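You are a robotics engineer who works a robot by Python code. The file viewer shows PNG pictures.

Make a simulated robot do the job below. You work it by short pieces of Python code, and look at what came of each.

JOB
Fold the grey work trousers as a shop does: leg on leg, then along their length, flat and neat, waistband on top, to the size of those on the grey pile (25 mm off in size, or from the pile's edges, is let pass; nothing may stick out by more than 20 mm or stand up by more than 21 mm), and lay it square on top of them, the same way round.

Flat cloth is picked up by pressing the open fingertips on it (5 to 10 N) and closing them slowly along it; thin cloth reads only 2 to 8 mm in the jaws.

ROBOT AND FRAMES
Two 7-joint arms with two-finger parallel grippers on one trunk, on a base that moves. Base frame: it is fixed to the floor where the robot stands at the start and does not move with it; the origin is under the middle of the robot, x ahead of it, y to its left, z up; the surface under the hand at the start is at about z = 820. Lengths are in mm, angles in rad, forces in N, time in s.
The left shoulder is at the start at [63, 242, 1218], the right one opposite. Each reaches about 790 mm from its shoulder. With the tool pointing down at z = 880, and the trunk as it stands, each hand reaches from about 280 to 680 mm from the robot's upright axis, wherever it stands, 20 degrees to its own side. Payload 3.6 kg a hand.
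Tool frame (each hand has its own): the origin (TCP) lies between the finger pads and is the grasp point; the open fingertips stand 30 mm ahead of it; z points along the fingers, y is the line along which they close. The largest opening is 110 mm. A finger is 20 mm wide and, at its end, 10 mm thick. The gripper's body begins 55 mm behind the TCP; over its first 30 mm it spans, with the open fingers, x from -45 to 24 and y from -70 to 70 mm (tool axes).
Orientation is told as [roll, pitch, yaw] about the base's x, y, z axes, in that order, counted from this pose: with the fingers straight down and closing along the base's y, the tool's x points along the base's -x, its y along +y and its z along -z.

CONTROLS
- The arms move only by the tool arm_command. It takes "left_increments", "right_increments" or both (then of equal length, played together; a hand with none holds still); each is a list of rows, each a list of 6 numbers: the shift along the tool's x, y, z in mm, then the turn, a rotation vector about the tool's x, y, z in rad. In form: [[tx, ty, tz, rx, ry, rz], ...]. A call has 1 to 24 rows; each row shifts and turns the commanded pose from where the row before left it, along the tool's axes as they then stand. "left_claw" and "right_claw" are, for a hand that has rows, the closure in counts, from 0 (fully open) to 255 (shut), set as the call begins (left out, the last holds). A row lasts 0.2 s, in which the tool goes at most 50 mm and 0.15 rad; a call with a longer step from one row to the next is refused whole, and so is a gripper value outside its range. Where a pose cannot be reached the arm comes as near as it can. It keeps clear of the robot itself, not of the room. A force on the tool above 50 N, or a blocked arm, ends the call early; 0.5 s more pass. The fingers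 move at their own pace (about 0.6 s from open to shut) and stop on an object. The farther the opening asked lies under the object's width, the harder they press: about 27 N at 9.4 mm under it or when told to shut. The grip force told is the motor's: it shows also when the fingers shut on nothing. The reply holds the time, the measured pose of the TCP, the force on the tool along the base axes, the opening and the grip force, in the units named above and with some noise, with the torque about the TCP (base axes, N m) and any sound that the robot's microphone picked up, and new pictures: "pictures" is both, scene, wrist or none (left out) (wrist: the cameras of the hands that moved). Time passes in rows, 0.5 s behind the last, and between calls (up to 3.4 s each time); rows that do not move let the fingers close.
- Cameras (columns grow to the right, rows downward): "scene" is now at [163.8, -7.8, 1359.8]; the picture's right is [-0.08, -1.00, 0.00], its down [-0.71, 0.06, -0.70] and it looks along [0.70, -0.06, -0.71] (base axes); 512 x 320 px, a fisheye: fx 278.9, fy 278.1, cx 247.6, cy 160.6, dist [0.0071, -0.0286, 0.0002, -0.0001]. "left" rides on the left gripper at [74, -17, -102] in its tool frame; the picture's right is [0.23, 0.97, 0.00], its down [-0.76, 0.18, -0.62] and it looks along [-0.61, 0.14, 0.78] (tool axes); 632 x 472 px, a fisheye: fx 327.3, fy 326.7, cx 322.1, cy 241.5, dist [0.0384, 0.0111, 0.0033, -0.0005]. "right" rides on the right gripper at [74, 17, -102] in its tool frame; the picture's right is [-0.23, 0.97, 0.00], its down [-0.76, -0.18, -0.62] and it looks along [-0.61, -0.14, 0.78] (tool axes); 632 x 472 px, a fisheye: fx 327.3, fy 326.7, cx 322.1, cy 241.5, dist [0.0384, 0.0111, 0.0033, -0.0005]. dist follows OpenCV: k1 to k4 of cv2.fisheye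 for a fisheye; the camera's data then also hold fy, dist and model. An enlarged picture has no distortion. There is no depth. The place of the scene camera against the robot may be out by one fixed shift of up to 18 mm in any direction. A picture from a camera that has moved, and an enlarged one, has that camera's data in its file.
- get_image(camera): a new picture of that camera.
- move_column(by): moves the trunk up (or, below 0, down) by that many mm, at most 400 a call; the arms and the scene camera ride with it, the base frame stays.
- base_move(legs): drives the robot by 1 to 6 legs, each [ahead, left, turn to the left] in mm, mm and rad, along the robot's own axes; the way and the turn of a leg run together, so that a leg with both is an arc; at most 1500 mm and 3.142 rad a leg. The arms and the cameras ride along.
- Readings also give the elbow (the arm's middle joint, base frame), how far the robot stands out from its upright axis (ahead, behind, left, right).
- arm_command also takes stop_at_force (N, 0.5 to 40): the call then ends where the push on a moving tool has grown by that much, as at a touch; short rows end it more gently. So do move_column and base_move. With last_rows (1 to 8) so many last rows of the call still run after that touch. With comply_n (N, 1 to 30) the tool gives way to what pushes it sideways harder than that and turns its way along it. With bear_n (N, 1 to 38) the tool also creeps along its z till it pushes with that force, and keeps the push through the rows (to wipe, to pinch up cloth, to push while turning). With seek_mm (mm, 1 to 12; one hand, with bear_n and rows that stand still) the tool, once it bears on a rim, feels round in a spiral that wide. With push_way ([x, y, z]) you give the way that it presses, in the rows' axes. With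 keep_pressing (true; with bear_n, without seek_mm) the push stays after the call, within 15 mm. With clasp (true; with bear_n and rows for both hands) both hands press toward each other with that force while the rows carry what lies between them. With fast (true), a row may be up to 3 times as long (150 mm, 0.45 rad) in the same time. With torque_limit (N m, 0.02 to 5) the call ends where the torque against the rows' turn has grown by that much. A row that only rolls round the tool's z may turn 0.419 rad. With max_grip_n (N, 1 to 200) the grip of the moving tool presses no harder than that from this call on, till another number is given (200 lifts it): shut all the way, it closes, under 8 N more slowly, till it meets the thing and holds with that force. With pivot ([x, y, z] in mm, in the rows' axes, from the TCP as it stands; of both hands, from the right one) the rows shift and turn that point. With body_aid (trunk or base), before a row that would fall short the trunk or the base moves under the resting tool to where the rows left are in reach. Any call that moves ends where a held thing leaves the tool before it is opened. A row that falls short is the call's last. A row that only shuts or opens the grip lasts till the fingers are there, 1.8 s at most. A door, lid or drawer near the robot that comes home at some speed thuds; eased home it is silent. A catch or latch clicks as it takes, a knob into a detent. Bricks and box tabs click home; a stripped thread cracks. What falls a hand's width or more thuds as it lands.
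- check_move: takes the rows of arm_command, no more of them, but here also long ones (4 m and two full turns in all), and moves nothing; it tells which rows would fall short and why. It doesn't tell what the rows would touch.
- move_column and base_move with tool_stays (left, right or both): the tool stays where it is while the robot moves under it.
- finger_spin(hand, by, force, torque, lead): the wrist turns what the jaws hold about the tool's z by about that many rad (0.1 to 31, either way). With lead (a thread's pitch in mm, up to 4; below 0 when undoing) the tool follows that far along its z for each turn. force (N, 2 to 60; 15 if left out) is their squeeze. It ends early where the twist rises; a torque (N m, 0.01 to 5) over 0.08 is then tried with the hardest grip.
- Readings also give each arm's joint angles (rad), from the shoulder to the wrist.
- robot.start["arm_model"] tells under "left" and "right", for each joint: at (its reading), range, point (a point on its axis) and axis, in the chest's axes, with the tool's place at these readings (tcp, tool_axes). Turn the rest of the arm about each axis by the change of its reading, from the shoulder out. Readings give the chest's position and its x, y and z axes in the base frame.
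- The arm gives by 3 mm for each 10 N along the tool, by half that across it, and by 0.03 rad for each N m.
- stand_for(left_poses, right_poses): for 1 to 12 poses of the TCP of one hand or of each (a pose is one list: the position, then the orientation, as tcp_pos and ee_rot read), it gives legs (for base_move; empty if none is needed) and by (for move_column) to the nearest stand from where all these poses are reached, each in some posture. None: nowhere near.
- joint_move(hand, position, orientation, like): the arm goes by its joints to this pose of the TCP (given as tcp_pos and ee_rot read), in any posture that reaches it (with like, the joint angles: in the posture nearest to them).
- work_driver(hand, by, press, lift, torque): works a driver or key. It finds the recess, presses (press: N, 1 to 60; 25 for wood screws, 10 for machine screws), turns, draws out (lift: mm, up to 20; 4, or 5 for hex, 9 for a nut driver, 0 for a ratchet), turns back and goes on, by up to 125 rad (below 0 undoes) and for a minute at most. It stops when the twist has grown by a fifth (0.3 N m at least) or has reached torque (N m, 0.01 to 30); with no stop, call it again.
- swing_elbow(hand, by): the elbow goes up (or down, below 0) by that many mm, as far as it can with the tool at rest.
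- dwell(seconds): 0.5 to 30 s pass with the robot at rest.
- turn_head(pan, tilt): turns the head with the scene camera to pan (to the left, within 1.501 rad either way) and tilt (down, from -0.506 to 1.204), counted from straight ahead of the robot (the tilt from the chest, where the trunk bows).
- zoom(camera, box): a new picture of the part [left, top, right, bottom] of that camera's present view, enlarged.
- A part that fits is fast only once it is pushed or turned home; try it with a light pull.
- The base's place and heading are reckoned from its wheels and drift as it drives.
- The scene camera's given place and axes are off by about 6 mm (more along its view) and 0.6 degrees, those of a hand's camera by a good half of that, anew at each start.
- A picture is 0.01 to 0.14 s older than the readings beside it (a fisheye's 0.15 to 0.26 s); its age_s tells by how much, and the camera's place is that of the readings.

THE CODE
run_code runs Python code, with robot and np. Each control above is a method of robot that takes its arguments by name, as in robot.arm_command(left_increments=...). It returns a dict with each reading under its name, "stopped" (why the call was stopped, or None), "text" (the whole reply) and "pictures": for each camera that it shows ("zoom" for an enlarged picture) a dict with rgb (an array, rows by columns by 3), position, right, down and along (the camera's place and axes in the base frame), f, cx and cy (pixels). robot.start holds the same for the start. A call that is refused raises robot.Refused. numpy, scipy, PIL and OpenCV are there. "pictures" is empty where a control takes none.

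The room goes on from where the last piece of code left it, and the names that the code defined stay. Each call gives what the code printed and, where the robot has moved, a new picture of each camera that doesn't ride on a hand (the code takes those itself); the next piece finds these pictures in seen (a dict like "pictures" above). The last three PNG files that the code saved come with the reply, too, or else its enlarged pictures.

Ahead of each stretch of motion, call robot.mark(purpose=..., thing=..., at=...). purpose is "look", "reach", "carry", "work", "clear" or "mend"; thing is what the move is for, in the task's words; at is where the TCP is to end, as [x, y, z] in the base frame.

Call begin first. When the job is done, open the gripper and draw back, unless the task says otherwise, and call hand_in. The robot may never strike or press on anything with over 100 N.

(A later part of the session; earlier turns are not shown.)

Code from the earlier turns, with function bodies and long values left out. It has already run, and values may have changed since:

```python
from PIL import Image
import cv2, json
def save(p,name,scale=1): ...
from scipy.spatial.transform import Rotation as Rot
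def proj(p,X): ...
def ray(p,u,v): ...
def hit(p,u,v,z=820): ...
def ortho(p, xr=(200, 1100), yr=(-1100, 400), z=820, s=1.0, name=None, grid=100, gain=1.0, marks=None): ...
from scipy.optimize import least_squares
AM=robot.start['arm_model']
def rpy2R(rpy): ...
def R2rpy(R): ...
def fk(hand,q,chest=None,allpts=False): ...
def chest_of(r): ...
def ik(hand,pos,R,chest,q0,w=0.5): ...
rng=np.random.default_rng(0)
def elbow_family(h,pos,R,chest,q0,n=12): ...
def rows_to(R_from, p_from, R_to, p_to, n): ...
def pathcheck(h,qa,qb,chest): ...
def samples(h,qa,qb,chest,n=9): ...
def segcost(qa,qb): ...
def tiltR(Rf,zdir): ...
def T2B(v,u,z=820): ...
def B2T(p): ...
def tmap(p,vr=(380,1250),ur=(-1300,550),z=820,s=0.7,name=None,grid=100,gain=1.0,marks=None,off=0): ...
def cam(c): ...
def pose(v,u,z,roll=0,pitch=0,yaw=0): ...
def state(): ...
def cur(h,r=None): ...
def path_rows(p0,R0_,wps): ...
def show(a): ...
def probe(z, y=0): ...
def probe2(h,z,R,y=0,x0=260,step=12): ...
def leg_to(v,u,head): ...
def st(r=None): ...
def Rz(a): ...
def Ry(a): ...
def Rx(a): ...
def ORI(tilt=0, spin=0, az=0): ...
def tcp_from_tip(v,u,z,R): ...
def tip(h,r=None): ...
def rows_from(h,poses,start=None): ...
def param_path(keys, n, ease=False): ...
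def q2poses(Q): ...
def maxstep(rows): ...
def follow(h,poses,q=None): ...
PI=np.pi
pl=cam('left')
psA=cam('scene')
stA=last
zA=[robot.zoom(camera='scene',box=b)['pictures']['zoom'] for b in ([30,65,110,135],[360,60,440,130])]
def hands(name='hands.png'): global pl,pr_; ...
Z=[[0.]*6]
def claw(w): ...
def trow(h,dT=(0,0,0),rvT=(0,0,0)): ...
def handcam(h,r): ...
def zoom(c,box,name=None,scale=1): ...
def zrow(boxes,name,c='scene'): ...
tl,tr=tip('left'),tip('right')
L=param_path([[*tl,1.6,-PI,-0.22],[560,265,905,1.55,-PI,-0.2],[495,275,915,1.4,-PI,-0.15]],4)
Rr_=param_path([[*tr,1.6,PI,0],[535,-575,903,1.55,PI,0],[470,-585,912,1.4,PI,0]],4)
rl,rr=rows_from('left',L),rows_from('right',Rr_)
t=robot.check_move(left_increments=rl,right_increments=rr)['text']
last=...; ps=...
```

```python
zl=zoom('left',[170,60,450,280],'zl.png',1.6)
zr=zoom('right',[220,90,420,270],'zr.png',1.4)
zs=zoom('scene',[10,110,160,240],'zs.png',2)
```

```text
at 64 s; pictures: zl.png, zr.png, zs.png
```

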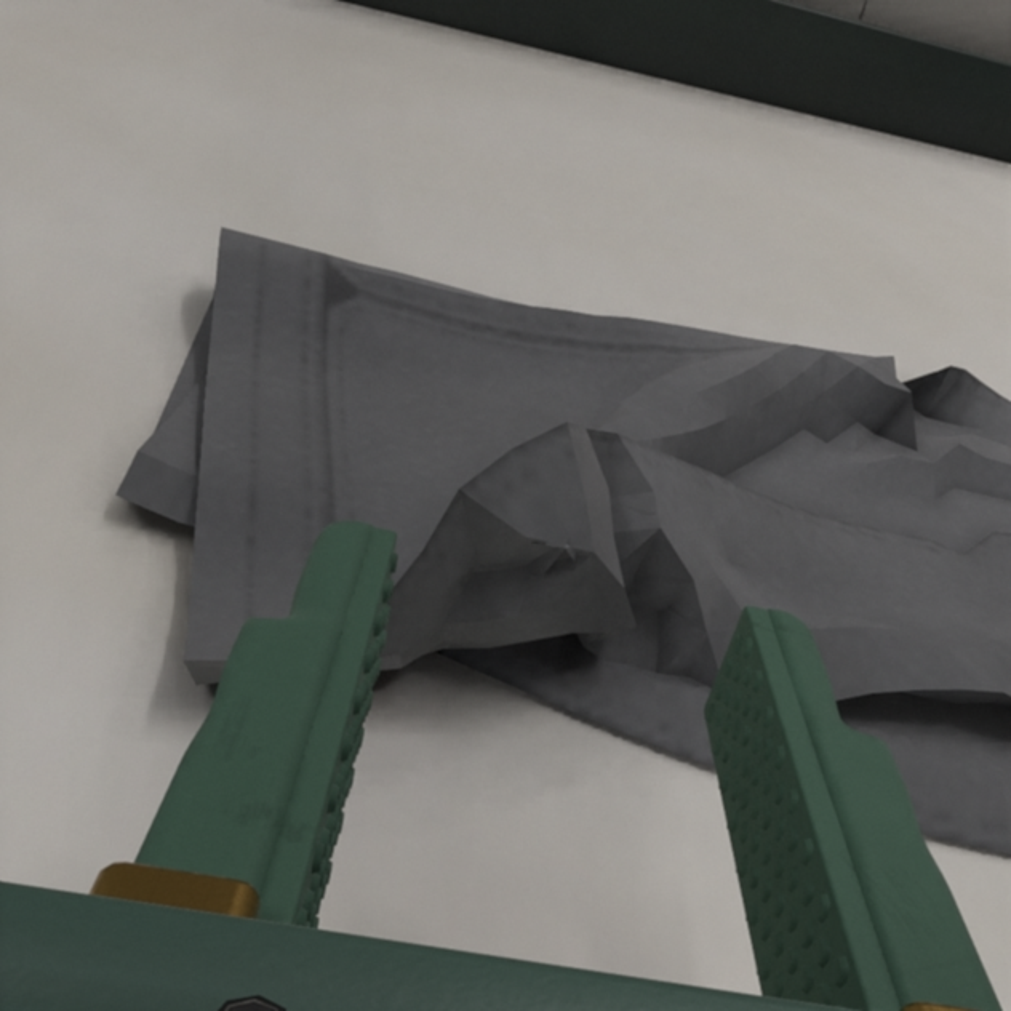

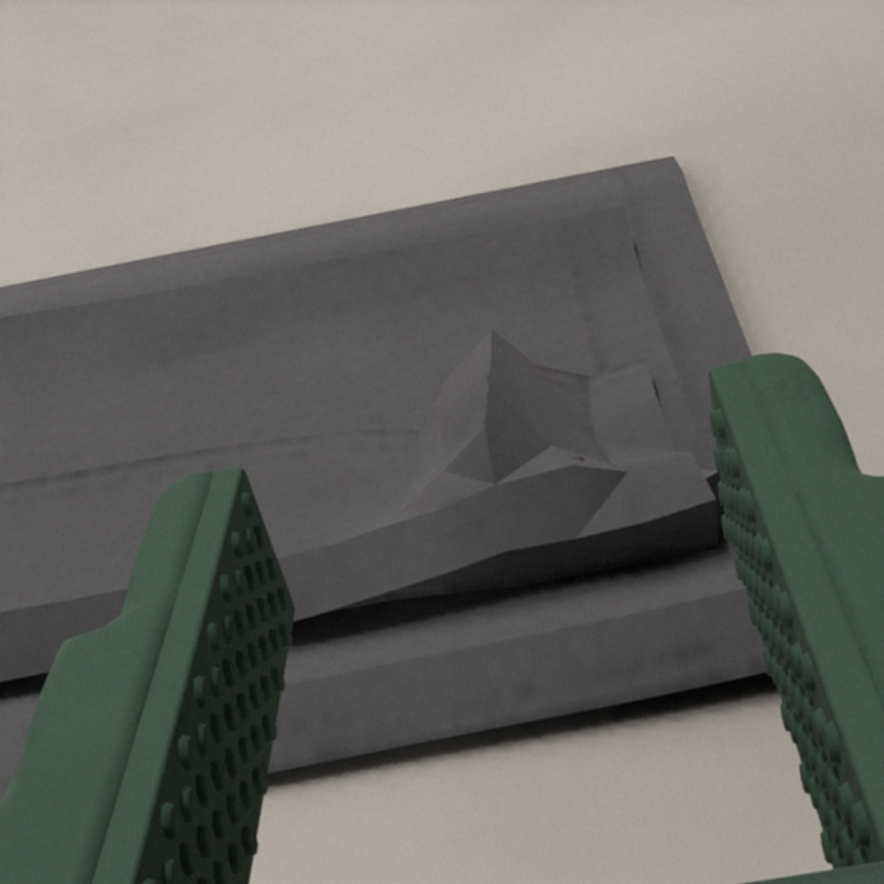

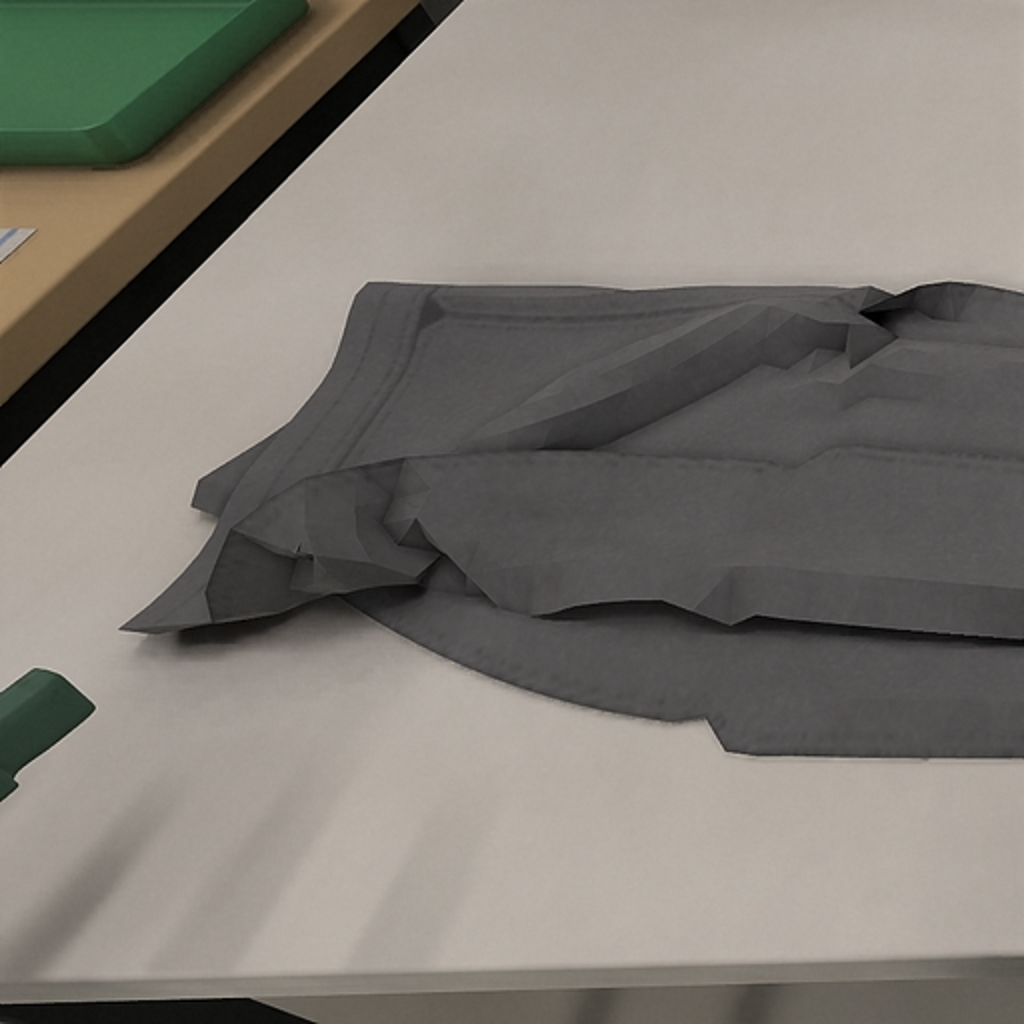

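```python
def tri(obs):
    A=np.zeros((3,3));b=np.zeros(3)
    for p,u,v in obs:
        d=ray(p,u,v); M=np.eye(3)-np.outer(d,d); A+=M; b+=M@p['position']
    X=np.linalg.solve(A,b)
    res=[np.linalg.norm(np.cross(X-p['position'],ray(p,u,v))) for p,u,v in obs]
    return B2T(X).round(1),np.round(res,1)
zs2=zoom('scene',[400,160,460,220],'zs2.png',1.6)
print('hood top',tri([(zl,570/1.6,424/1.6),(zs,402/2,460/2)]))
print('hood left',tri([(zl,463/1.6,490/1.6),(zs,230/2,528/2)]))
print('hood left',tri([(zl,463/1.6,490/1.6),(zs,297/2,480/2)]))
print('waist corner',tri([(zl,185/1.6,662/1.6),(zs,121/2,628/2)]))
print('lower waist corner',tri([(zl,118/1.6,494/1.6),(zs,192/2,505/2)]))
print('fold corner',tri([(zl,221/1.6,229/1.6),(zs,368/2,283/2)]))
zl2=zoom('left',[460,220,560,320],'zl2.png')
print('notch',B2T(hit(pl,505,280,824)),B2T(hit(zs,725/2,750/2,824)))
zl0,zr0,zs0=zl,zr,zs
```

```text
hood top (array([615.8, 249.8, 880.6]), array([0.9, 0.9]))
hood left (array([566.5, 282.6, 892.7]), array([3.8, 3.8]))
hood left (array([595.3, 280. , 880. ]), array([9.2, 9.2]))
waist corner (array([540.2, 335.6, 860.4]), array([2.9, 2.9]))
lower waist corner (array([610.2, 360.8, 850.5]), array([4.4, 4.4]))
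fold corner (array([747.4, 350.2, 863. ]), array([5.8, 5.8]))
notch [511.86133597  76.97749364 824.        ] [505.43735179  89.34468232 824.        ]
at 64 s; pictures: zs2.png, zl2.png
```

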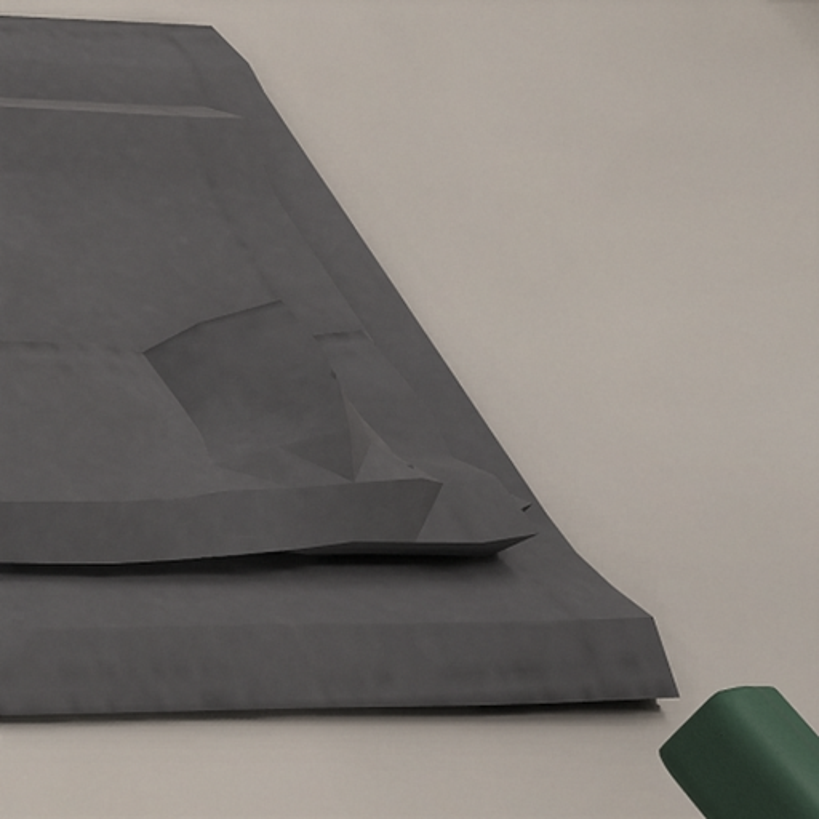

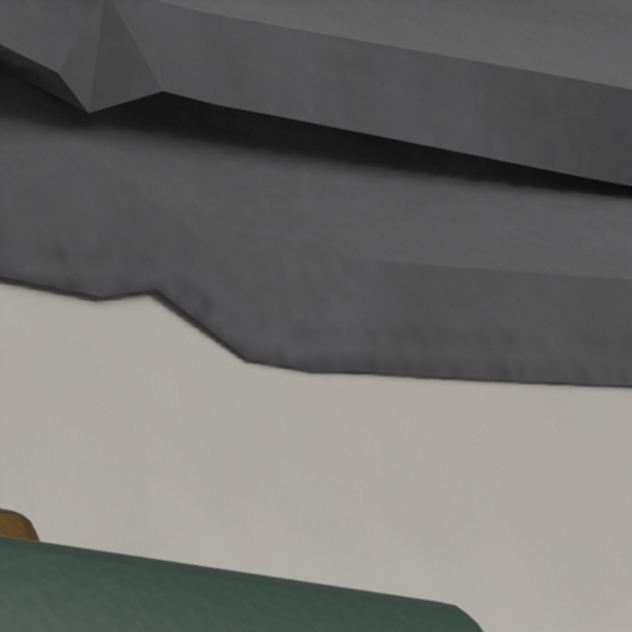

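```python
def finger_pts(h,r=None):
    r=r or last; p,R=cur(h,r); w=r[h+'_width']; out={}
    for sy in (1,-1):
        for sx in (1,-1):
            out[(sy,sx,'in')]=p+R@np.array([10*sx,sy*w/2,30]); out[(sy,sx,'out')]=p+R@np.array([10*sx,sy*(w/2+10),30])
    return out
def overlay(z,pts,sc=1.5):
    im=cv2.resize(z['rgb'],None,fx=sc,fy=sc,interpolation=cv2.INTER_CUBIC)
    for k,X in pts.items():
        u,v=proj(z,X)*sc
        cv2.circle(im,(int(u),int(v)),3,(255,0,255) if k[-1]=='in' else (0,255,255),1)
    return im
zc1=zoom('scene',[0,190,60,250]); zc2=zoom('scene',[440,200,505,265]); stC=last
Image.fromarray(np.hstack([overlay(zc1,finger_pts('left')),overlay(zc2,finger_pts('right'))])).save('c1.png')
Image.fromarray(np.hstack([overlay(zA[0],finger_pts('left',stA)),overlay(zA[1],finger_pts('right',stA))])).save('c2.png')
Image.fromarray(np.hstack([overlay(zl0,finger_pts('left'),1.2),overlay(zr0,finger_pts('right'),1.2)])).save('c3.png')
print({k:v for k,v in zc1.items() if k!='rgb'})
```

```text
{'position': array([ 230.2, -260.9, 1273.7]), 'right': array([-0.2699, -0.9629,  0.    ]), 'down': array([-0.7229,  0.2026, -0.6606]), 'along': array([ 0.6361, -0.1783, -0.7507]), 'f': 942.5, 'cx': 1269.2, 'cy': -33.5, 'age_s': 0.208}
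at 64 s; pictures: c1.png, c2.png, c3.png
```

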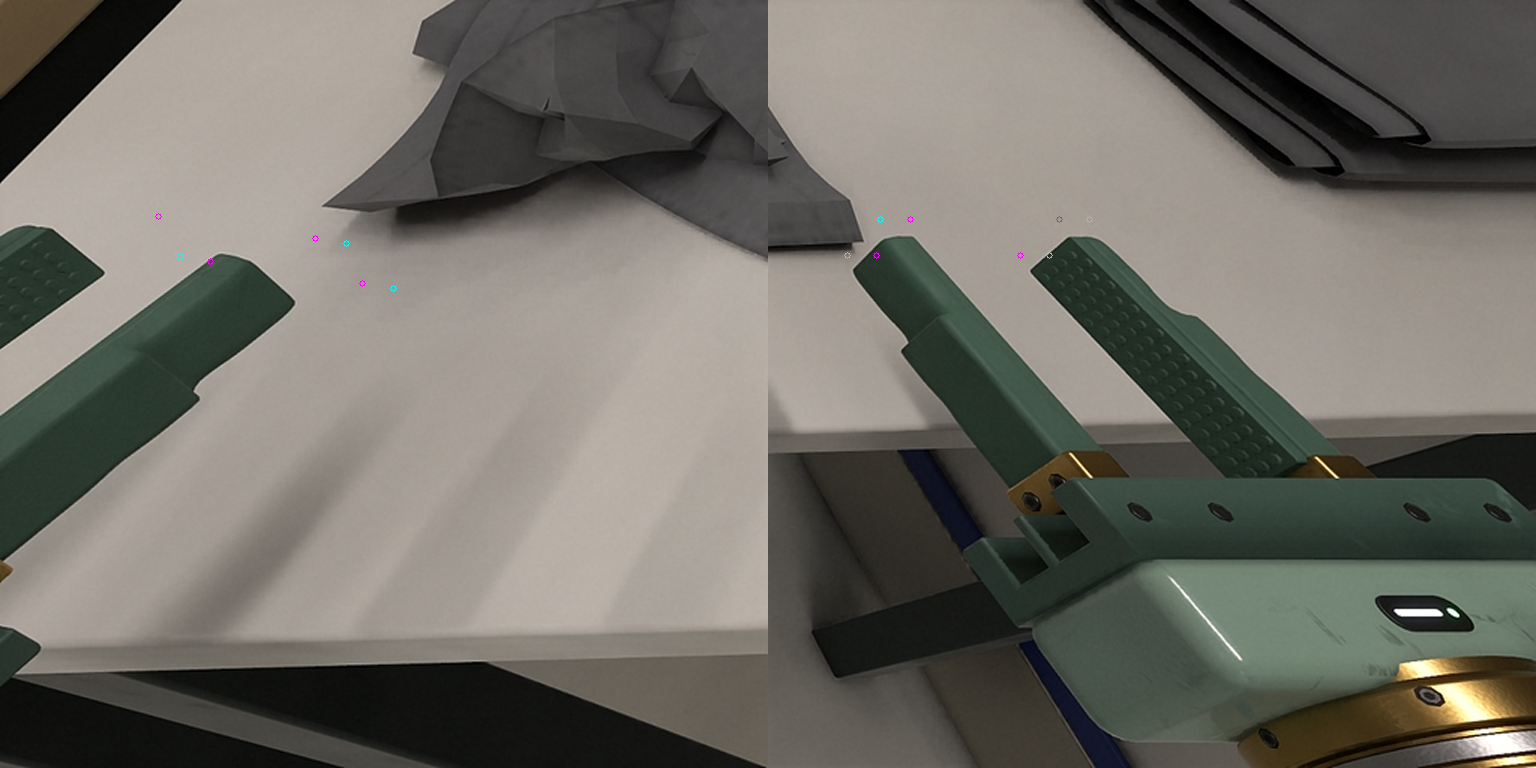

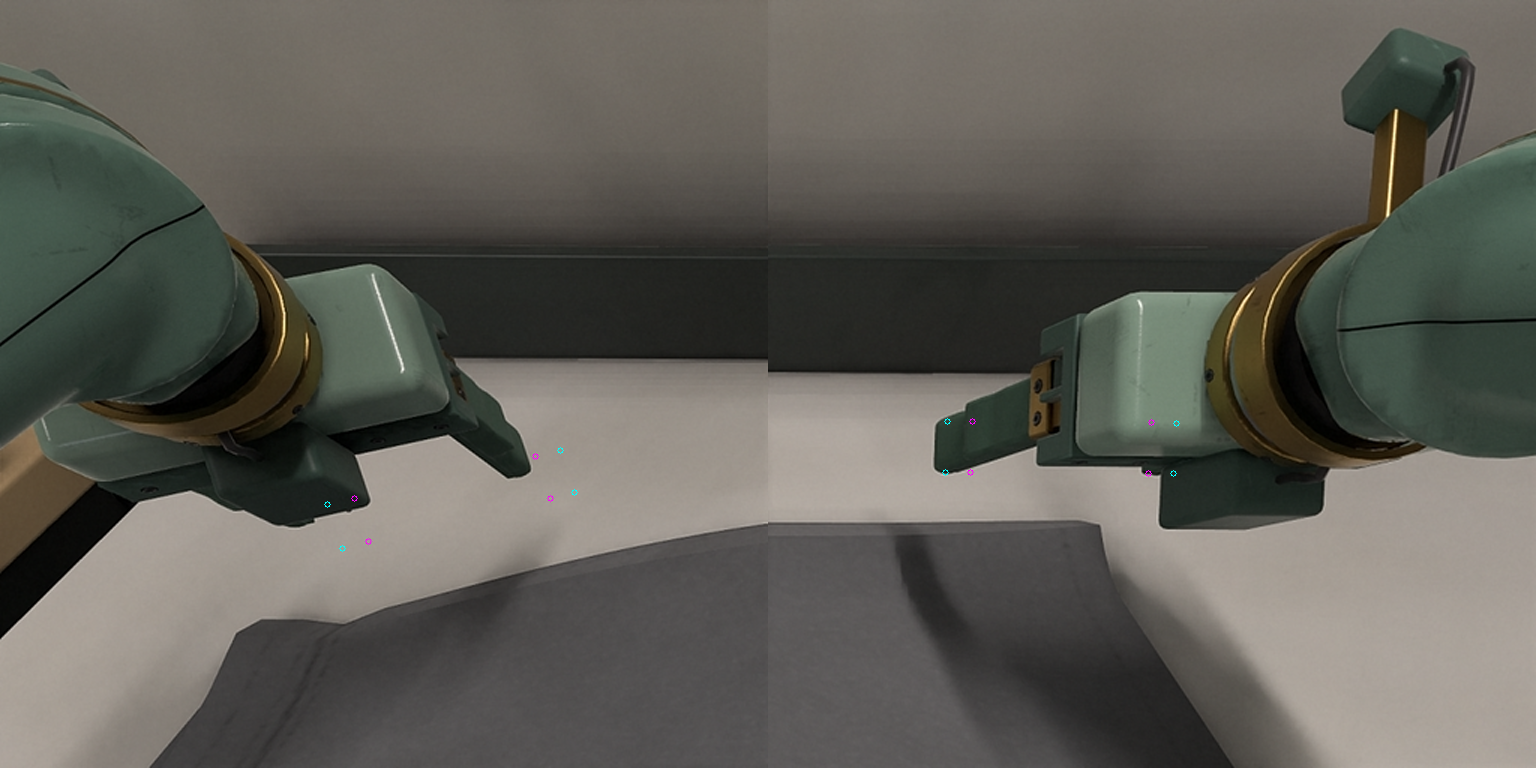

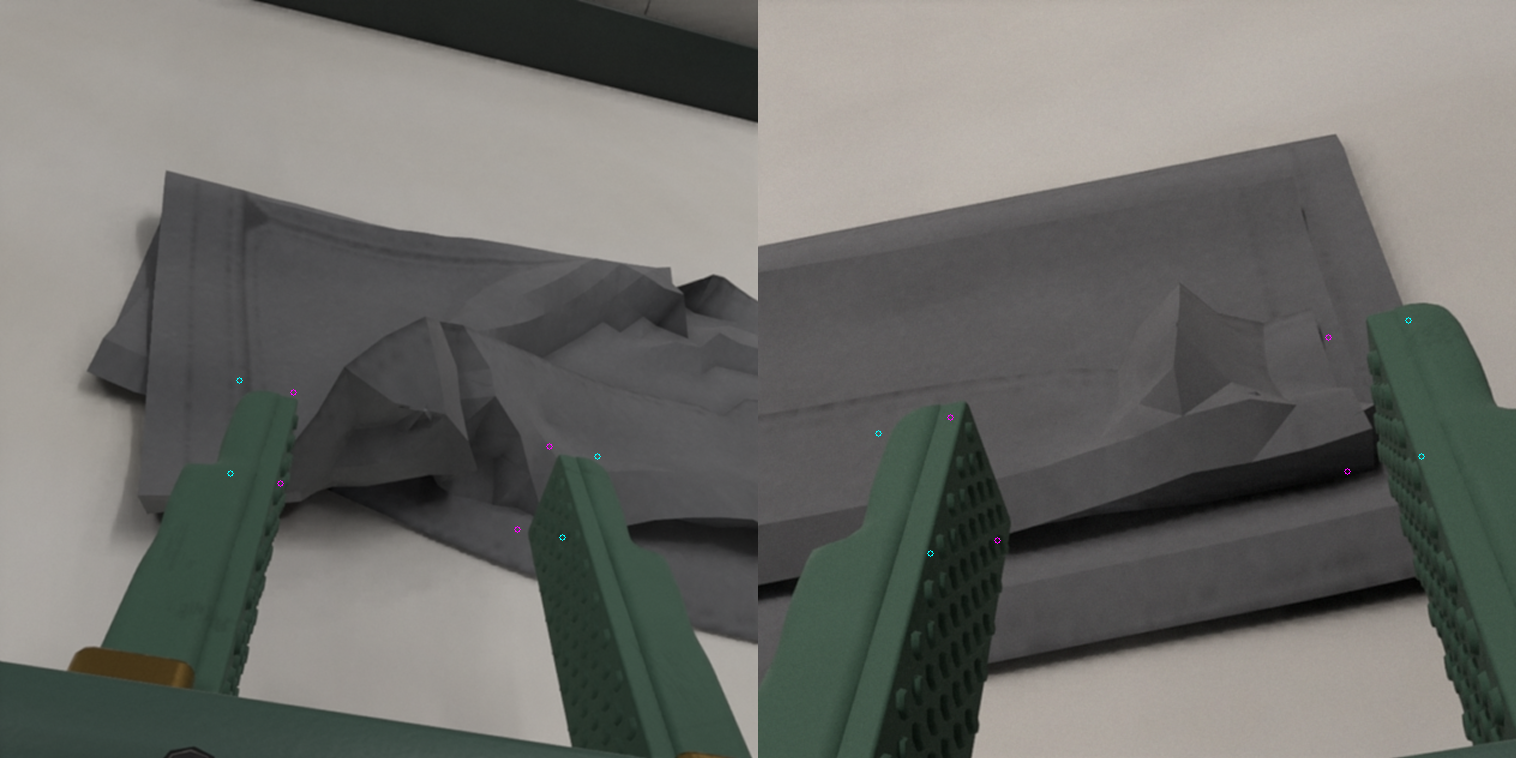

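```python
def corr(p,x):
    d=dict(p); C=np.stack([p['right'],p['down'],p['along']],1)
    # shift in the camera's level frame (ahead, left, up), turn in camera axes
    l=-p['right'].copy(); l[2]=0; l/=np.linalg.norm(l); f=np.cross(l,[0,0,1.])
    d['position']=p['position']+x[0]*f+x[1]*l+x[2]*np.array([0,0,1.])
    C2=C@Rot.from_rotvec(x[3:6]).as_matrix()
    d['right'],d['down'],d['along']=C2.T
    return d
def nearest(z,pts,uv): 
    k=min(pts,key=lambda k:np.linalg.norm(proj(z,pts[k])*1.5-uv)); return pts[k]
OBS=[]
for z,h,r_,pred,ob in [(zc1,'left',stC,(158,216),(50,228)),(zc1,'left',stC,(211,261),(104,273)),(zc2,'right',stC,(291,219),(305,238)),(zc2,'right',stC,(252,255),(263,271)),
                       (zA[0],'left',stA,(574,492),(537,472)),(zA[1],'right',stA,(177,472),(162,472)),(zA[1],'right',stA,(179,421),(163,421))]:
    OBS.append((z,np.array(ob)/1.5,nearest(z,finger_pts(h,r_),np.array(pred)),1.0))
OBS+=[(psA,np.array([426,162.]),T2B(888.6,-636.1,823),0.5),(psA,np.array([146,105.5]),T2B(1074.3,89.5,824),0.5),(zA[1],np.array([221,349.]),T2B(1091.5,-638,824),0.7),(zs0,np.array([362.5,375]),T2B(511.9,77,824),0.4)]
def resid(x):
    out=[]
    for z,uv,X,w in OBS:
        c=corr(z,x); d=ray(c,*uv); e=X-c['position']; out+=list(w*(e-d*(e@d)))
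    return np.r_[out,x[:3]/12*2,x[3:]/0.012*2]
sol=least_squares(resid,np.zeros(6),x_scale=[10,10,10,.01,.01,.01]); XS=sol.x
print(XS.round(4)); print(np.linalg.norm(sol.fun[:-6].reshape(-1,3),axis=1).round(1))
zsC=corr(zs0,XS)
print('hood top',tri([(zl0,570/1.6,424/1.6),(zsC,402/2,460/2)]))
print('hood left',tri([(zl0,463/1.6,490/1.6),(zsC,230/2,528/2)]))
print('hood left2',tri([(zl0,463/1.6,490/1.6),(zsC,297/2,480/2)]))
print('waist corner',tri([(zl0,185/1.6,662/1.6),(zsC,121/2,628/2)]))
print('lower waist corner',tri([(zl0,118/1.6,494/1.6),(zsC,192/2,505/2)]))
print('fold corner',tri([(zl0,221/1.6,229/1.6),(zsC,368/2,283/2)]))
z2C=corr(zs2,XS)
print('tent apex',tri([(zr0,492/1.4,330/1.4),(z2C,282/1.6,301/1.6)]))
print('tent left foot',tri([(zr0,420/1.4,432/1.4),(z2C,143/1.6,352/1.6)]))
print('loop top',tri([(zr0,626/1.4,471/1.4),(z2C,442/1.6,484/1.6)]))
print('lower inner corner',tri([(zr0,674/1.4,157/1.4),(z2C,211/1.6,27/1.6)]))
def scene(): return corr(cam('scene'),XS)
ps=scene(); tmap(ps,vr=(380,950),ur=(-850,550),z=828,s=1.0,name='m_scene.png')
```

```text
[ 9.7354e+00 -5.9500e-02 -8.1110e+00 -3.2000e-03  1.2300e-02 -5.6000e-03]
[1.8 1.7 1.6 1.1 3.8 2.9 3.3 1.3 3.3 3.  1.1]
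hood top (array([628.1, 244.6, 869.1]), array([3.3, 3.3]))
hood left (array([579.9, 279. , 879.4]), array([0.1, 0.1]))
hood left2 (array([609. , 276.4, 866.4]), array([5.2, 5.2]))
waist corner (array([556.4, 337.7, 840.6]), array([0.2, 0.2]))
lower waist corner (array([628. , 363.6, 831.9]), array([0.6, 0.6]))
fold corner (array([763.5, 349.5, 849.4]), array([1.1, 1.1]))
tent apex (array([ 608.3, -584.9,  848.5]), array([1.5, 1.5]))
tent left foot (array([ 609. , -563.1,  825.9]), array([1.3, 1.3]))
loop top (array([ 565. , -607.3,  836.7]), array([1.7, 1.7]))
lower inner corner (array([ 727.2, -641.2,  817.9]), array([1.2, 1.2]))
at 64 s; pictures: m_scene.png
```

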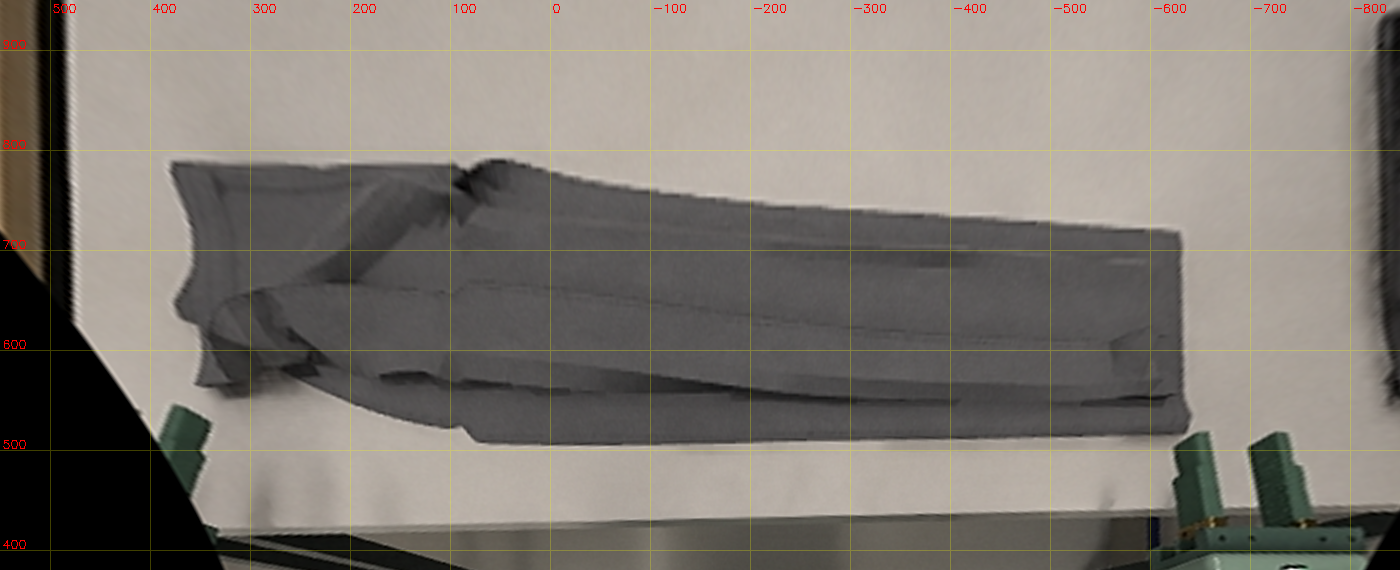

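```python
robot.mark(purpose="mend",thing="folded-back edge of the upper trouser leg",at=T2B(640,250,930).tolist())
last=robot.base_move(legs=[leg_to(185,-165,0.0)]); st()
tl,tr=tip('left'),tip('right'); print(tl,tr)
kL=[[*tl,1.4,-PI,-0.15],[640,280,975,0.4,-PI*0.75,0.2],[660,272,925,-0.6,-PI/2,0.6]]
kR=[[*tr,1.4,PI,0],[620,-585,970,0.4,PI*0.75,0],[645,-585,905,-0.65,PI/2,0]]
L=param_path(kL,21); Rr_=param_path(kR,21)
rl,rr=rows_from('left',L),rows_from('right',Rr_); print(maxstep(rl),maxstep(rr))
L2=L+q2poses([[615,238,850,-0.6,-PI/2,0.6]]); R2=Rr_+q2poses([[595,-585,830,-0.65,PI/2,0]])
print(robot.check_move(left_increments=rows_from('left',L2),right_increments=rows_from('right',R2))['text'])
for h,pp in [('left',L2),('right',R2)]:
    for q,e,el in follow(h,pp)[::4]: print(h,q.round(2),round(e,1),el.round())
```

```text
t 65.6 stopped None base [ 186. -163.] -0.001 chest z 1141.5
  left [550.8 305.4 920.4] F [0.4, -0.3, 0.5] T [0.0, 0.08, 0.01] w 49.8 g 0.0 q [0.024, 1.972, -1.131, 2.18, -1.059, -1.395, 0.169] el [ 304.  373. 1232.]
  right [ 529.8 -559.7  918.3] F [-0.8, 1.9, -0.6] T [-0.11, -0.12, -0.27] w 49.8 g 0.1 q [0.326, 1.806, -1.384, 2.485, -0.798, -1.452, -0.321] el [ 274. -718. 1183.]
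[580.0199117  301.06672972 915.38994951] [ 559.36323169 -559.81393634  913.1445097 ]
(np.float64(11.3), np.float64(0.147)) (np.float64(11.2), np.float64(0.125))
left hand would fall short: row 21, 22 (row 21: joint 1, 5 at its end (1 is at the shoulder); short by 7.0 mm and 0.157 rad; another posture of the arm reaches the last pose; with body_aid the robot looks for a place from which the rows are in reach)
right hand would fall short: row 1, 2, 3, 4, 5, 6, 7, 8, 9, 10, 11, 12, 13, 14, 15, 16, 17, 18, 19, 20, 21, 22 (row 1: joint 4 at its end (1 is at the shoulder); short by 5.0 mm and 0.052 rad; another posture of the arm reaches the last pose; with body_aid the robot looks for a place from which the rows are in reach)
left [ 0.02  2.06 -1.09  2.25 -0.99 -1.27  0.19] 0.0 [ 309.  363. 1258.]
left [ 0.    2.41 -0.82  2.4  -0.64 -0.74  0.35] 0.0 [ 335.  299. 1349.]
left [ 0.03  2.55 -0.48  2.25  1.34 -0.17 -1.2 ] 0.0 [ 339.  262. 1381.]
left [-0.14  2.42 -0.15  1.93  2.44 -0.86 -1.41] 0.0 [ 377.  284. 1348.]
left [-0.5   2.36  0.14  1.52  2.84 -1.44 -0.99] 0.0 [ 439.  293. 1292.]
left [-1.13  2.11  1.07  1.19  2.84 -2.14 -0.13] 26.1 [ 455.  329. 1169.]
right [ 0.18  1.9  -1.2   2.49 -0.75 -1.35 -0.21] 8.4 [ 285. -712. 1212.]
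right [-0.19  2.55 -0.76  2.49 -0.64 -0.97  0.55] 18.4 [ 386. -600. 1359.]
right [ 0.08  2.55 -0.5   2.35  1.19 -0.14 -1.18] 0.0 [ 328. -595. 1384.]
right [-0.1   2.38 -0.14  2.02  2.39 -0.86 -1.62] 0.0 [ 367. -626. 1344.]
right [-0.5   2.51  0.05  1.64  2.84 -1.31 -1.41] 0.0 [ 458. -591. 1314.]
right [-1.13  2.3   0.92  1.22  2.84 -2.26 -0.51] 11.5 [ 497. -625. 1176.]
at 66 s; pictures: scene
```

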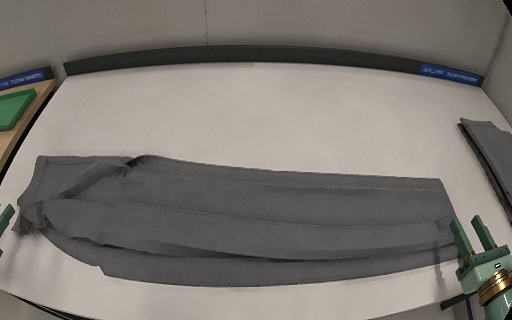

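```python
ch=chest_of(last)
def margin(h,q):
    rg=np.array(AM[h]['range']); return np.minimum(q-rg[:,0],rg[:,1]-q)
for h,key in [('left',[615,238,850,-0.6,-PI/2,0.6]),('right',[595,-585,830,-0.65,PI/2,0])]:
    pp,RR=q2poses([key])[0]; seen_=[]
    rg=np.array(AM[h]['range'])
    for k in range(40):
        q,e=ik(h,pp,RR,ch,rng.uniform(rg[:,0],rg[:,1]),0.1)
        if e<1: seen_.append((margin(h,q).min().round(2),q.round(2),B2T(fk(h,q,ch,True)[2][3]).round()))
    for s_ in sorted(seen_,key=lambda x:-x[0])[:10]: print(h,s_)
```

```text
left (np.float64(0.36), array([ 1.89, -0.05,  2.14,  1.31,  0.34,  1.95,  0.46]), array([ 587.,   85., 1162.]))
left (np.float64(0.31), array([ 1.96,  0.  ,  2.26,  1.31, -1.69, -1.85, -1.41]), array([ 584.,   99., 1180.]))
left (np.float64(0.3), array([ 1.79, -0.1 ,  1.98,  1.31, -1.32, -2.1 , -1.39]), array([ 588.,   71., 1136.]))
left (np.float64(0.27), array([ 1.7 , -0.13,  1.84,  1.31, -1.1 , -2.25, -1.34]), array([ 586.,   63., 1111.]))
left (np.float64(0.26), array([ 1.63, -0.15,  1.72,  1.31, -0.91, -2.39, -1.27]), array([ 584.,   58., 1091.]))
left (np.float64(0.26), array([ 1.66, -0.14,  1.78,  1.31, -1.  , -2.33, -1.3 ]), array([ 585.,   60., 1100.]))
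left (np.float64(0.14), array([ 1.23,  1.07, -1.11,  1.31,  2.73, -2.45,  0.23]), array([ 431.,  336., 1061.]))
left (np.float64(0.14), array([ 1.52,  1.1 , -1.57,  1.31,  2.73, -2.2 ,  0.01]), array([ 438.,  340., 1098.]))
left (np.float64(0.13), array([ 1.55,  1.1 , -1.61,  1.31,  2.73, -2.17, -0.01]), array([ 438.,  340., 1102.]))
left (np.float64(0.12), array([ 1.17,  1.05, -1.  ,  1.31,  2.74, -2.53,  0.3 ]), array([ 430.,  333., 1051.]))
right (np.float64(0.53), array([ 1.6 ,  1.  , -1.77,  1.35, -2.22,  2.33,  1.06]), array([ 464., -654., 1102.]))
right (np.float64(0.39), array([ 1.47,  1.  , -1.56,  1.35, -2.41,  2.47,  0.98]), array([ 458., -655., 1083.]))
right (np.float64(0.24), array([ 1.36,  1.  , -1.38,  1.35, -2.61,  2.63,  0.86]), array([ 454., -655., 1067.]))
right (np.float64(0.23), array([ 1.94, -0.1 ,  2.34,  1.35,  0.12,  1.58,  0.33]), array([ 585., -397., 1173.]))
right (np.float64(0.22), array([ 1.62,  0.99, -1.79,  1.35,  2.64, -2.32, -0.36]), array([ 465., -654., 1104.]))
right (np.float64(0.21), array([ 1.52,  1.  , -1.63,  1.35,  2.65, -2.43, -0.28]), array([ 460., -655., 1089.]))
right (np.float64(0.2), array([ 1.46,  1.  , -1.55,  1.35,  2.66, -2.48, -0.23]), array([ 458., -655., 1082.]))
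right (np.float64(0.18), array([ 1.89,  0.92, -2.25,  1.35,  2.68, -2.03, -0.6 ]), array([ 482., -642., 1147.]))
right (np.float64(0.15), array([ 1.25, -0.25,  1.22,  1.35, -0.55, -2.61, -1.64]), array([ 549., -358.,  996.]))
right (np.float64(0.15), array([ 1.25, -0.25,  1.21,  1.35,  0.44,  2.62, -0.65]), array([ 549., -358.,  995.]))
at 66 s; pictures: none, as the robot has not moved
```

```python
def wkey(wv,wu,wz,tilt,spin,az):
    R=ORI(tilt,spin,az); t=B2T(T2B(wv,wu,wz)+220*R[:,2]); return [*t,tilt,spin,az]
def wrist_of(k):
    R=ORI(*k[3:]); return B2T(T2B(*k[:3])-220*R[:,2])
endL=[655,268,915,-0.55,-PI/2,0.55]; endR=[645,-585,895,-0.6,PI/2,0]
print(wrist_of(endL).round(),wrist_of(endR).round())
for (w1,z1,w2,z2) in [(520,985,660,1110),(560,990,690,1110),(540,1000,640,1100)]:
    kL=[[*tl,1.4,-PI,-0.15],wkey(w1,330,z1,1.3,-PI*0.92,-0.05),wkey(w2,320,z2+10,0.55,-PI*0.72,0.2),[700,285,920,0,-PI*0.6,0.4],endL]
    kR=[[*tr,1.4,PI,0],wkey(w1,-575,z1,1.3,PI*0.92,0),wkey(w2,-585,z2,0.55,PI*0.72,0),[700,-585,900,0,PI*0.6,0],endR]
    L=param_path(kL,23); Rr_=param_path(kR,23)
    rl,rr=rows_from('left',L),rows_from('right',Rr_); print(maxstep(rl),maxstep(rr))
    L2=L+q2poses([[615,238,850,-0.6,-PI/2,0.6]]); R2=Rr_+q2poses([[595,-585,830,-0.65,PI/2,0]])
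    print(robot.check_move(left_increments=rows_from('left',L2),right_increments=rows_from('right',R2))['text'])
    for h,pp in [('left',L2),('right',R2)]:
        f=follow(h,pp)
        for q,e,el in [f[5],f[12],f[18],f[-1]]: print(h,q.round(2),round(e,1),el.round())
```

```text
[ 753.  328. 1103.] [ 769. -585. 1077.]
(np.float64(40.9), np.float64(0.14)) (np.float64(41.4), np.float64(0.124))
every row is in reach
left [-0.25  2.01 -0.3   1.96 -0.48 -0.53 -0.  ] 0.0 [ 353.  361. 1239.]
left [-0.48  2.55 -0.2   1.62 -0.61  0.35  0.95] 0.0 [ 456.  255. 1319.]
left [-0.6   2.55 -0.01  1.43 -0.79  1.2   1.29] 0.0 [ 479.  251. 1298.]
left [-0.9   2.49  0.07  1.31 -0.73  1.55  1.43] 0.0 [ 510.  262. 1228.]
right [ 0.71  1.52 -0.91  2.14  0.25 -0.71 -1.08] 0.0 [ 308. -719. 1114.]
right [ 1.19  1.19 -0.91  1.75  1.64 -1.56 -1.26] 0.0 [ 398. -690. 1079.]
right [ 1.47  1.07 -1.22  1.49  2.3  -2.26 -0.58] 0.0 [ 444. -668. 1097.]
right [ 1.55  1.   -1.68  1.35  2.65 -2.39 -0.3 ] 0.0 [ 462. -655. 1094.]
(np.float64(42.7), np.float64(0.146)) (np.float64(43.2), np.float64(0.129))
every row is in reach
left [-0.44  2.   -0.09  1.85 -0.56 -0.55  0.02] 0.0 [ 373.  360. 1223.]
left [-0.57  2.55 -0.14  1.5  -0.54  0.37  0.84] 0.0 [ 471.  254. 1304.]
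left [-0.59  2.55 -0.02  1.44 -0.8   1.17  1.3 ] 0.0 [ 478.  251. 1300.]
left [-0.9   2.49  0.07  1.31 -0.73  1.55  1.43] 0.0 [ 510.  262. 1228.]
right [ 0.82  1.42 -0.98  2.04  0.19 -0.69 -1.15] 0.0 [ 329. -713. 1090.]
right [ 1.3   1.14 -1.04  1.64  1.6  -1.47 -1.34] 0.0 [ 419. -681. 1083.]
right [ 1.53  1.08 -1.31  1.5   2.28 -2.18 -0.64] 0.0 [ 442. -671. 1106.]
right [ 1.56  1.   -1.7   1.35  2.65 -2.38 -0.31] 0.0 [ 462. -655. 1095.]
(np.float64(41.9), np.float64(0.143)) (np.float64(42.4), np.float64(0.126))
every row is in reach
left [-0.27  2.03 -0.27  1.94 -0.54 -0.56  0.05] 0.0 [ 358.  359. 1242.]
left [-0.46  2.55 -0.25  1.69 -0.55  0.25  0.91] 0.0 [ 451.  256. 1323.]
left [-0.6   2.55 -0.02  1.43 -0.79  1.19  1.3 ] 0.0 [ 478.  251. 1299.]
left [-0.9   2.49  0.07  1.31 -0.73  1.55  1.43] 0.0 [ 510.  262. 1228.]
right [ 0.73  1.5  -0.91  2.13  0.24 -0.71 -1.11] 0.0 [ 312. -718. 1109.]
right [ 1.12  1.25 -0.9   1.83  1.59 -1.48 -1.26] 0.0 [ 380. -697. 1082.]
right [ 1.46  1.07 -1.21  1.5   2.29 -2.25 -0.59] 0.0 [ 443. -669. 1096.]
right [ 1.55  1.   -1.68  1.35  2.65 -2.39 -0.3 ] 0.0 [ 462. -655. 1094.]
at 66 s; pictures: scene
```

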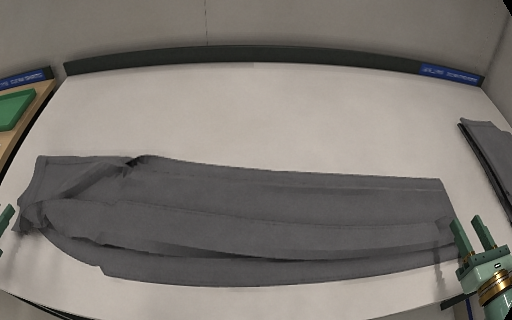

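```python
def swing_sim(h,zt):
    q=np.array(last[h+'_joint angles']); ch=chest_of(last); p,R=fk(h,q,ch); z0=fk(h,q,ch,True)[2][3][2]
    for z in np.linspace(z0,zt,12)[1:]:
        q0=q.copy()
        def f(x):
            pp,RR,pts=fk(h,x,ch,True); return np.r_[pp-p,200*Rot.from_matrix(RR@R.T).as_rotvec(),pts[3][2]-z,0.5*(x-q0)]
        q=least_squares(f,q).x
    return q
qs=swing_sim('left',1110); print(qs.round(2))
w1,z1,w2,z2=520,985,660,1110
kL=[[*tl,1.4,-PI,-0.15],wkey(w1,330,z1,1.3,-PI*0.92,-0.05),wkey(w2,320,z2+10,0.55,-PI*0.72,0.2),[700,285,920,0,-PI*0.6,0.4],endL]
kR=[[*tr,1.4,PI,0],wkey(w1,-575,z1,1.3,PI*0.92,0),wkey(w2,-585,z2,0.55,PI*0.72,0),[700,-585,900,0,PI*0.6,0],endR]
L=param_path(kL,23); Rr_=param_path(kR,23)
f=follow('left',L+q2poses([[615,238,850,-0.6,-PI/2,0.6]]),qs)
for q,e,el in [f[5],f[12],f[18],f[-1]]: print(q.round(2),round(e,1),el.round())
print('min tip z',min((p+30*R[:,2])[2] for p,R in L),min((p+30*R[:,2])[2] for p,R in Rr_))
if f[-1][0][0]>0.8 and f[-1][1]<1:
    robot.mark(purpose="mend",thing="folded-back edge of the upper trouser leg",at=L[-1][0].tolist())
    last=robot.swing_elbow(hand='left',by=-122); st()
    rl,rr=rows_from('left',L),rows_from('right',Rr_)
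    t=robot.check_move(left_increments=rl,right_increments=rr)['text']; print(t)
    if t.startswith('every'):
        last=robot.arm_command(left_increments=rl,right_increments=rr,left_claw=claw(46),right_claw=claw(42)); st(); hands()
```

```text
[ 1.82  2.15 -2.31  2.18 -1.86 -0.42  0.04]
[ 1.72  1.63 -1.9   1.96  0.41 -0.42 -1.34] 0.0 [ 284.  388. 1128.]
[ 1.92  1.31 -1.79  1.62  1.72 -1.31 -1.22] 0.0 [ 383.  369. 1148.]
[ 2.02  1.12 -1.95  1.43  2.39 -1.88 -0.5 ] 0.0 [ 433.  344. 1169.]
[ 1.52  1.1  -1.57  1.31  2.73 -2.2   0.01] 0.0 [ 438.  340. 1098.]
min tip z 915.0 895.0
t 68.2 stopped None base [ 186. -163.] -0.001 chest z 1141.9
  left [550.6 305.6 920.3] F [0.1, -0.2, 0.1] T [-0.02, 0.01, 0.01] w 49.8 g 0.0 q [1.834, 2.157, -2.321, 2.176, -1.892, -0.415, 0.063] el [ 121.  347. 1107.]
  right [ 529.7 -559.7  918. ] F [-0.9, 2.0, -0.5] T [-0.11, -0.1, -0.28] w 49.8 g 0.0 q [0.326, 1.805, -1.384, 2.484, -0.798, -1.452, -0.323] el [ 274. -718. 1183.]
every row is in reach
t 75.5 stopped None base [ 186. -163.] -0.001 chest z 1141.6
  left [669.8 277.  940.1] F [0.7, -0.1, -0.2] T [0.0, 0.07, -0.01] w 45.9 g 0.0 q [-0.869, 2.433, 0.255, 1.1, -1.056, 1.874, 1.326] el [ 500.  272. 1231.]
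  right [ 663.2 -584.9  920.4] F [0.4, -0.5, -0.2] T [0.05, 0.07, -0.01] w 41.9 g 0.0 q [1.731, 0.909, -1.724, 1.194, 2.85, -2.592, -0.213] el [ 489. -637. 1127.]
at 76 s; pictures: scene, hands.png
```

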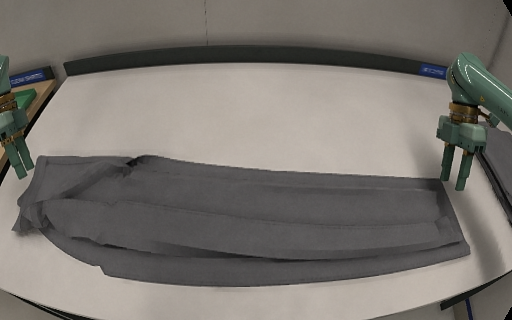

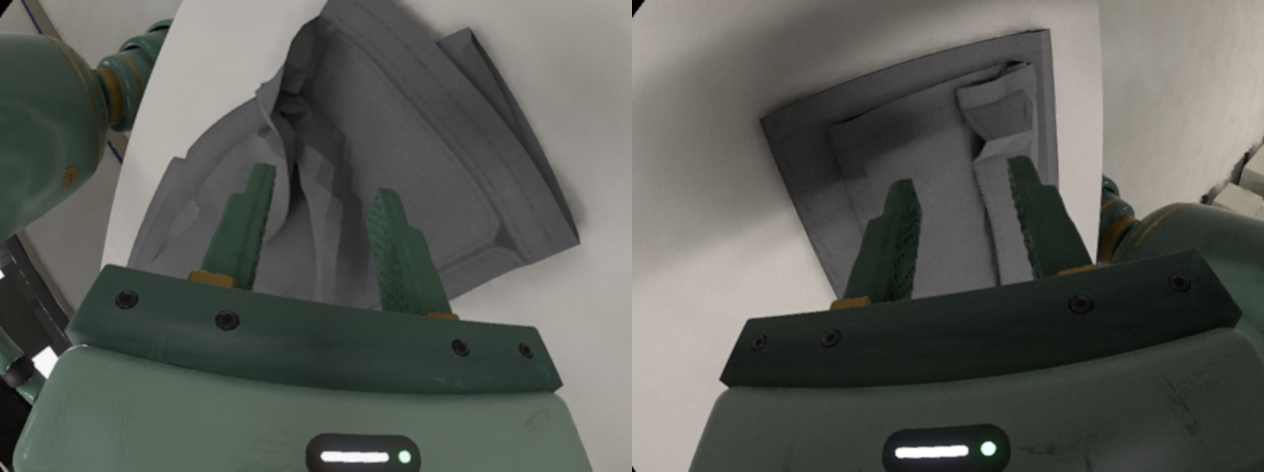

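```python
zl=zoom('left',[200,20,400,240],'zl.png',1.6)
zr=zoom('right',[260,20,440,200],'zr.png',1.6)
zs=corr(zoom('scene',[0,150,110,260],'zs.png',1.8),XS)
def mark_on(z,pts,name,sc=1.6):
    im=cv2.resize(z['rgb'],None,fx=sc,fy=sc,interpolation=cv2.INTER_CUBIC)
    for i,X in enumerate(pts):
        u,v=proj(z,T2B(*X))*sc; cv2.circle(im,(int(u),int(v)),4,(255,0,255),1); cv2.putText(im,str(i),(int(u)+5,int(v)),cv2.FONT_HERSHEY_SIMPLEX,0.5,(255,255,0),1)
    Image.fromarray(im).save(name)
mark_on(zl,[(628.1,244.6,869.1),(579.9,279,879.4),(556.4,337.7,840.6)],'zl.png')
mark_on(zr,[(608.3,-584.9,848.5),(609,-563.1,825.9),(565,-607.3,836.7)],'zr.png')
```

```text
at 76 s; pictures: zs.png, zl.png, zr.png
```

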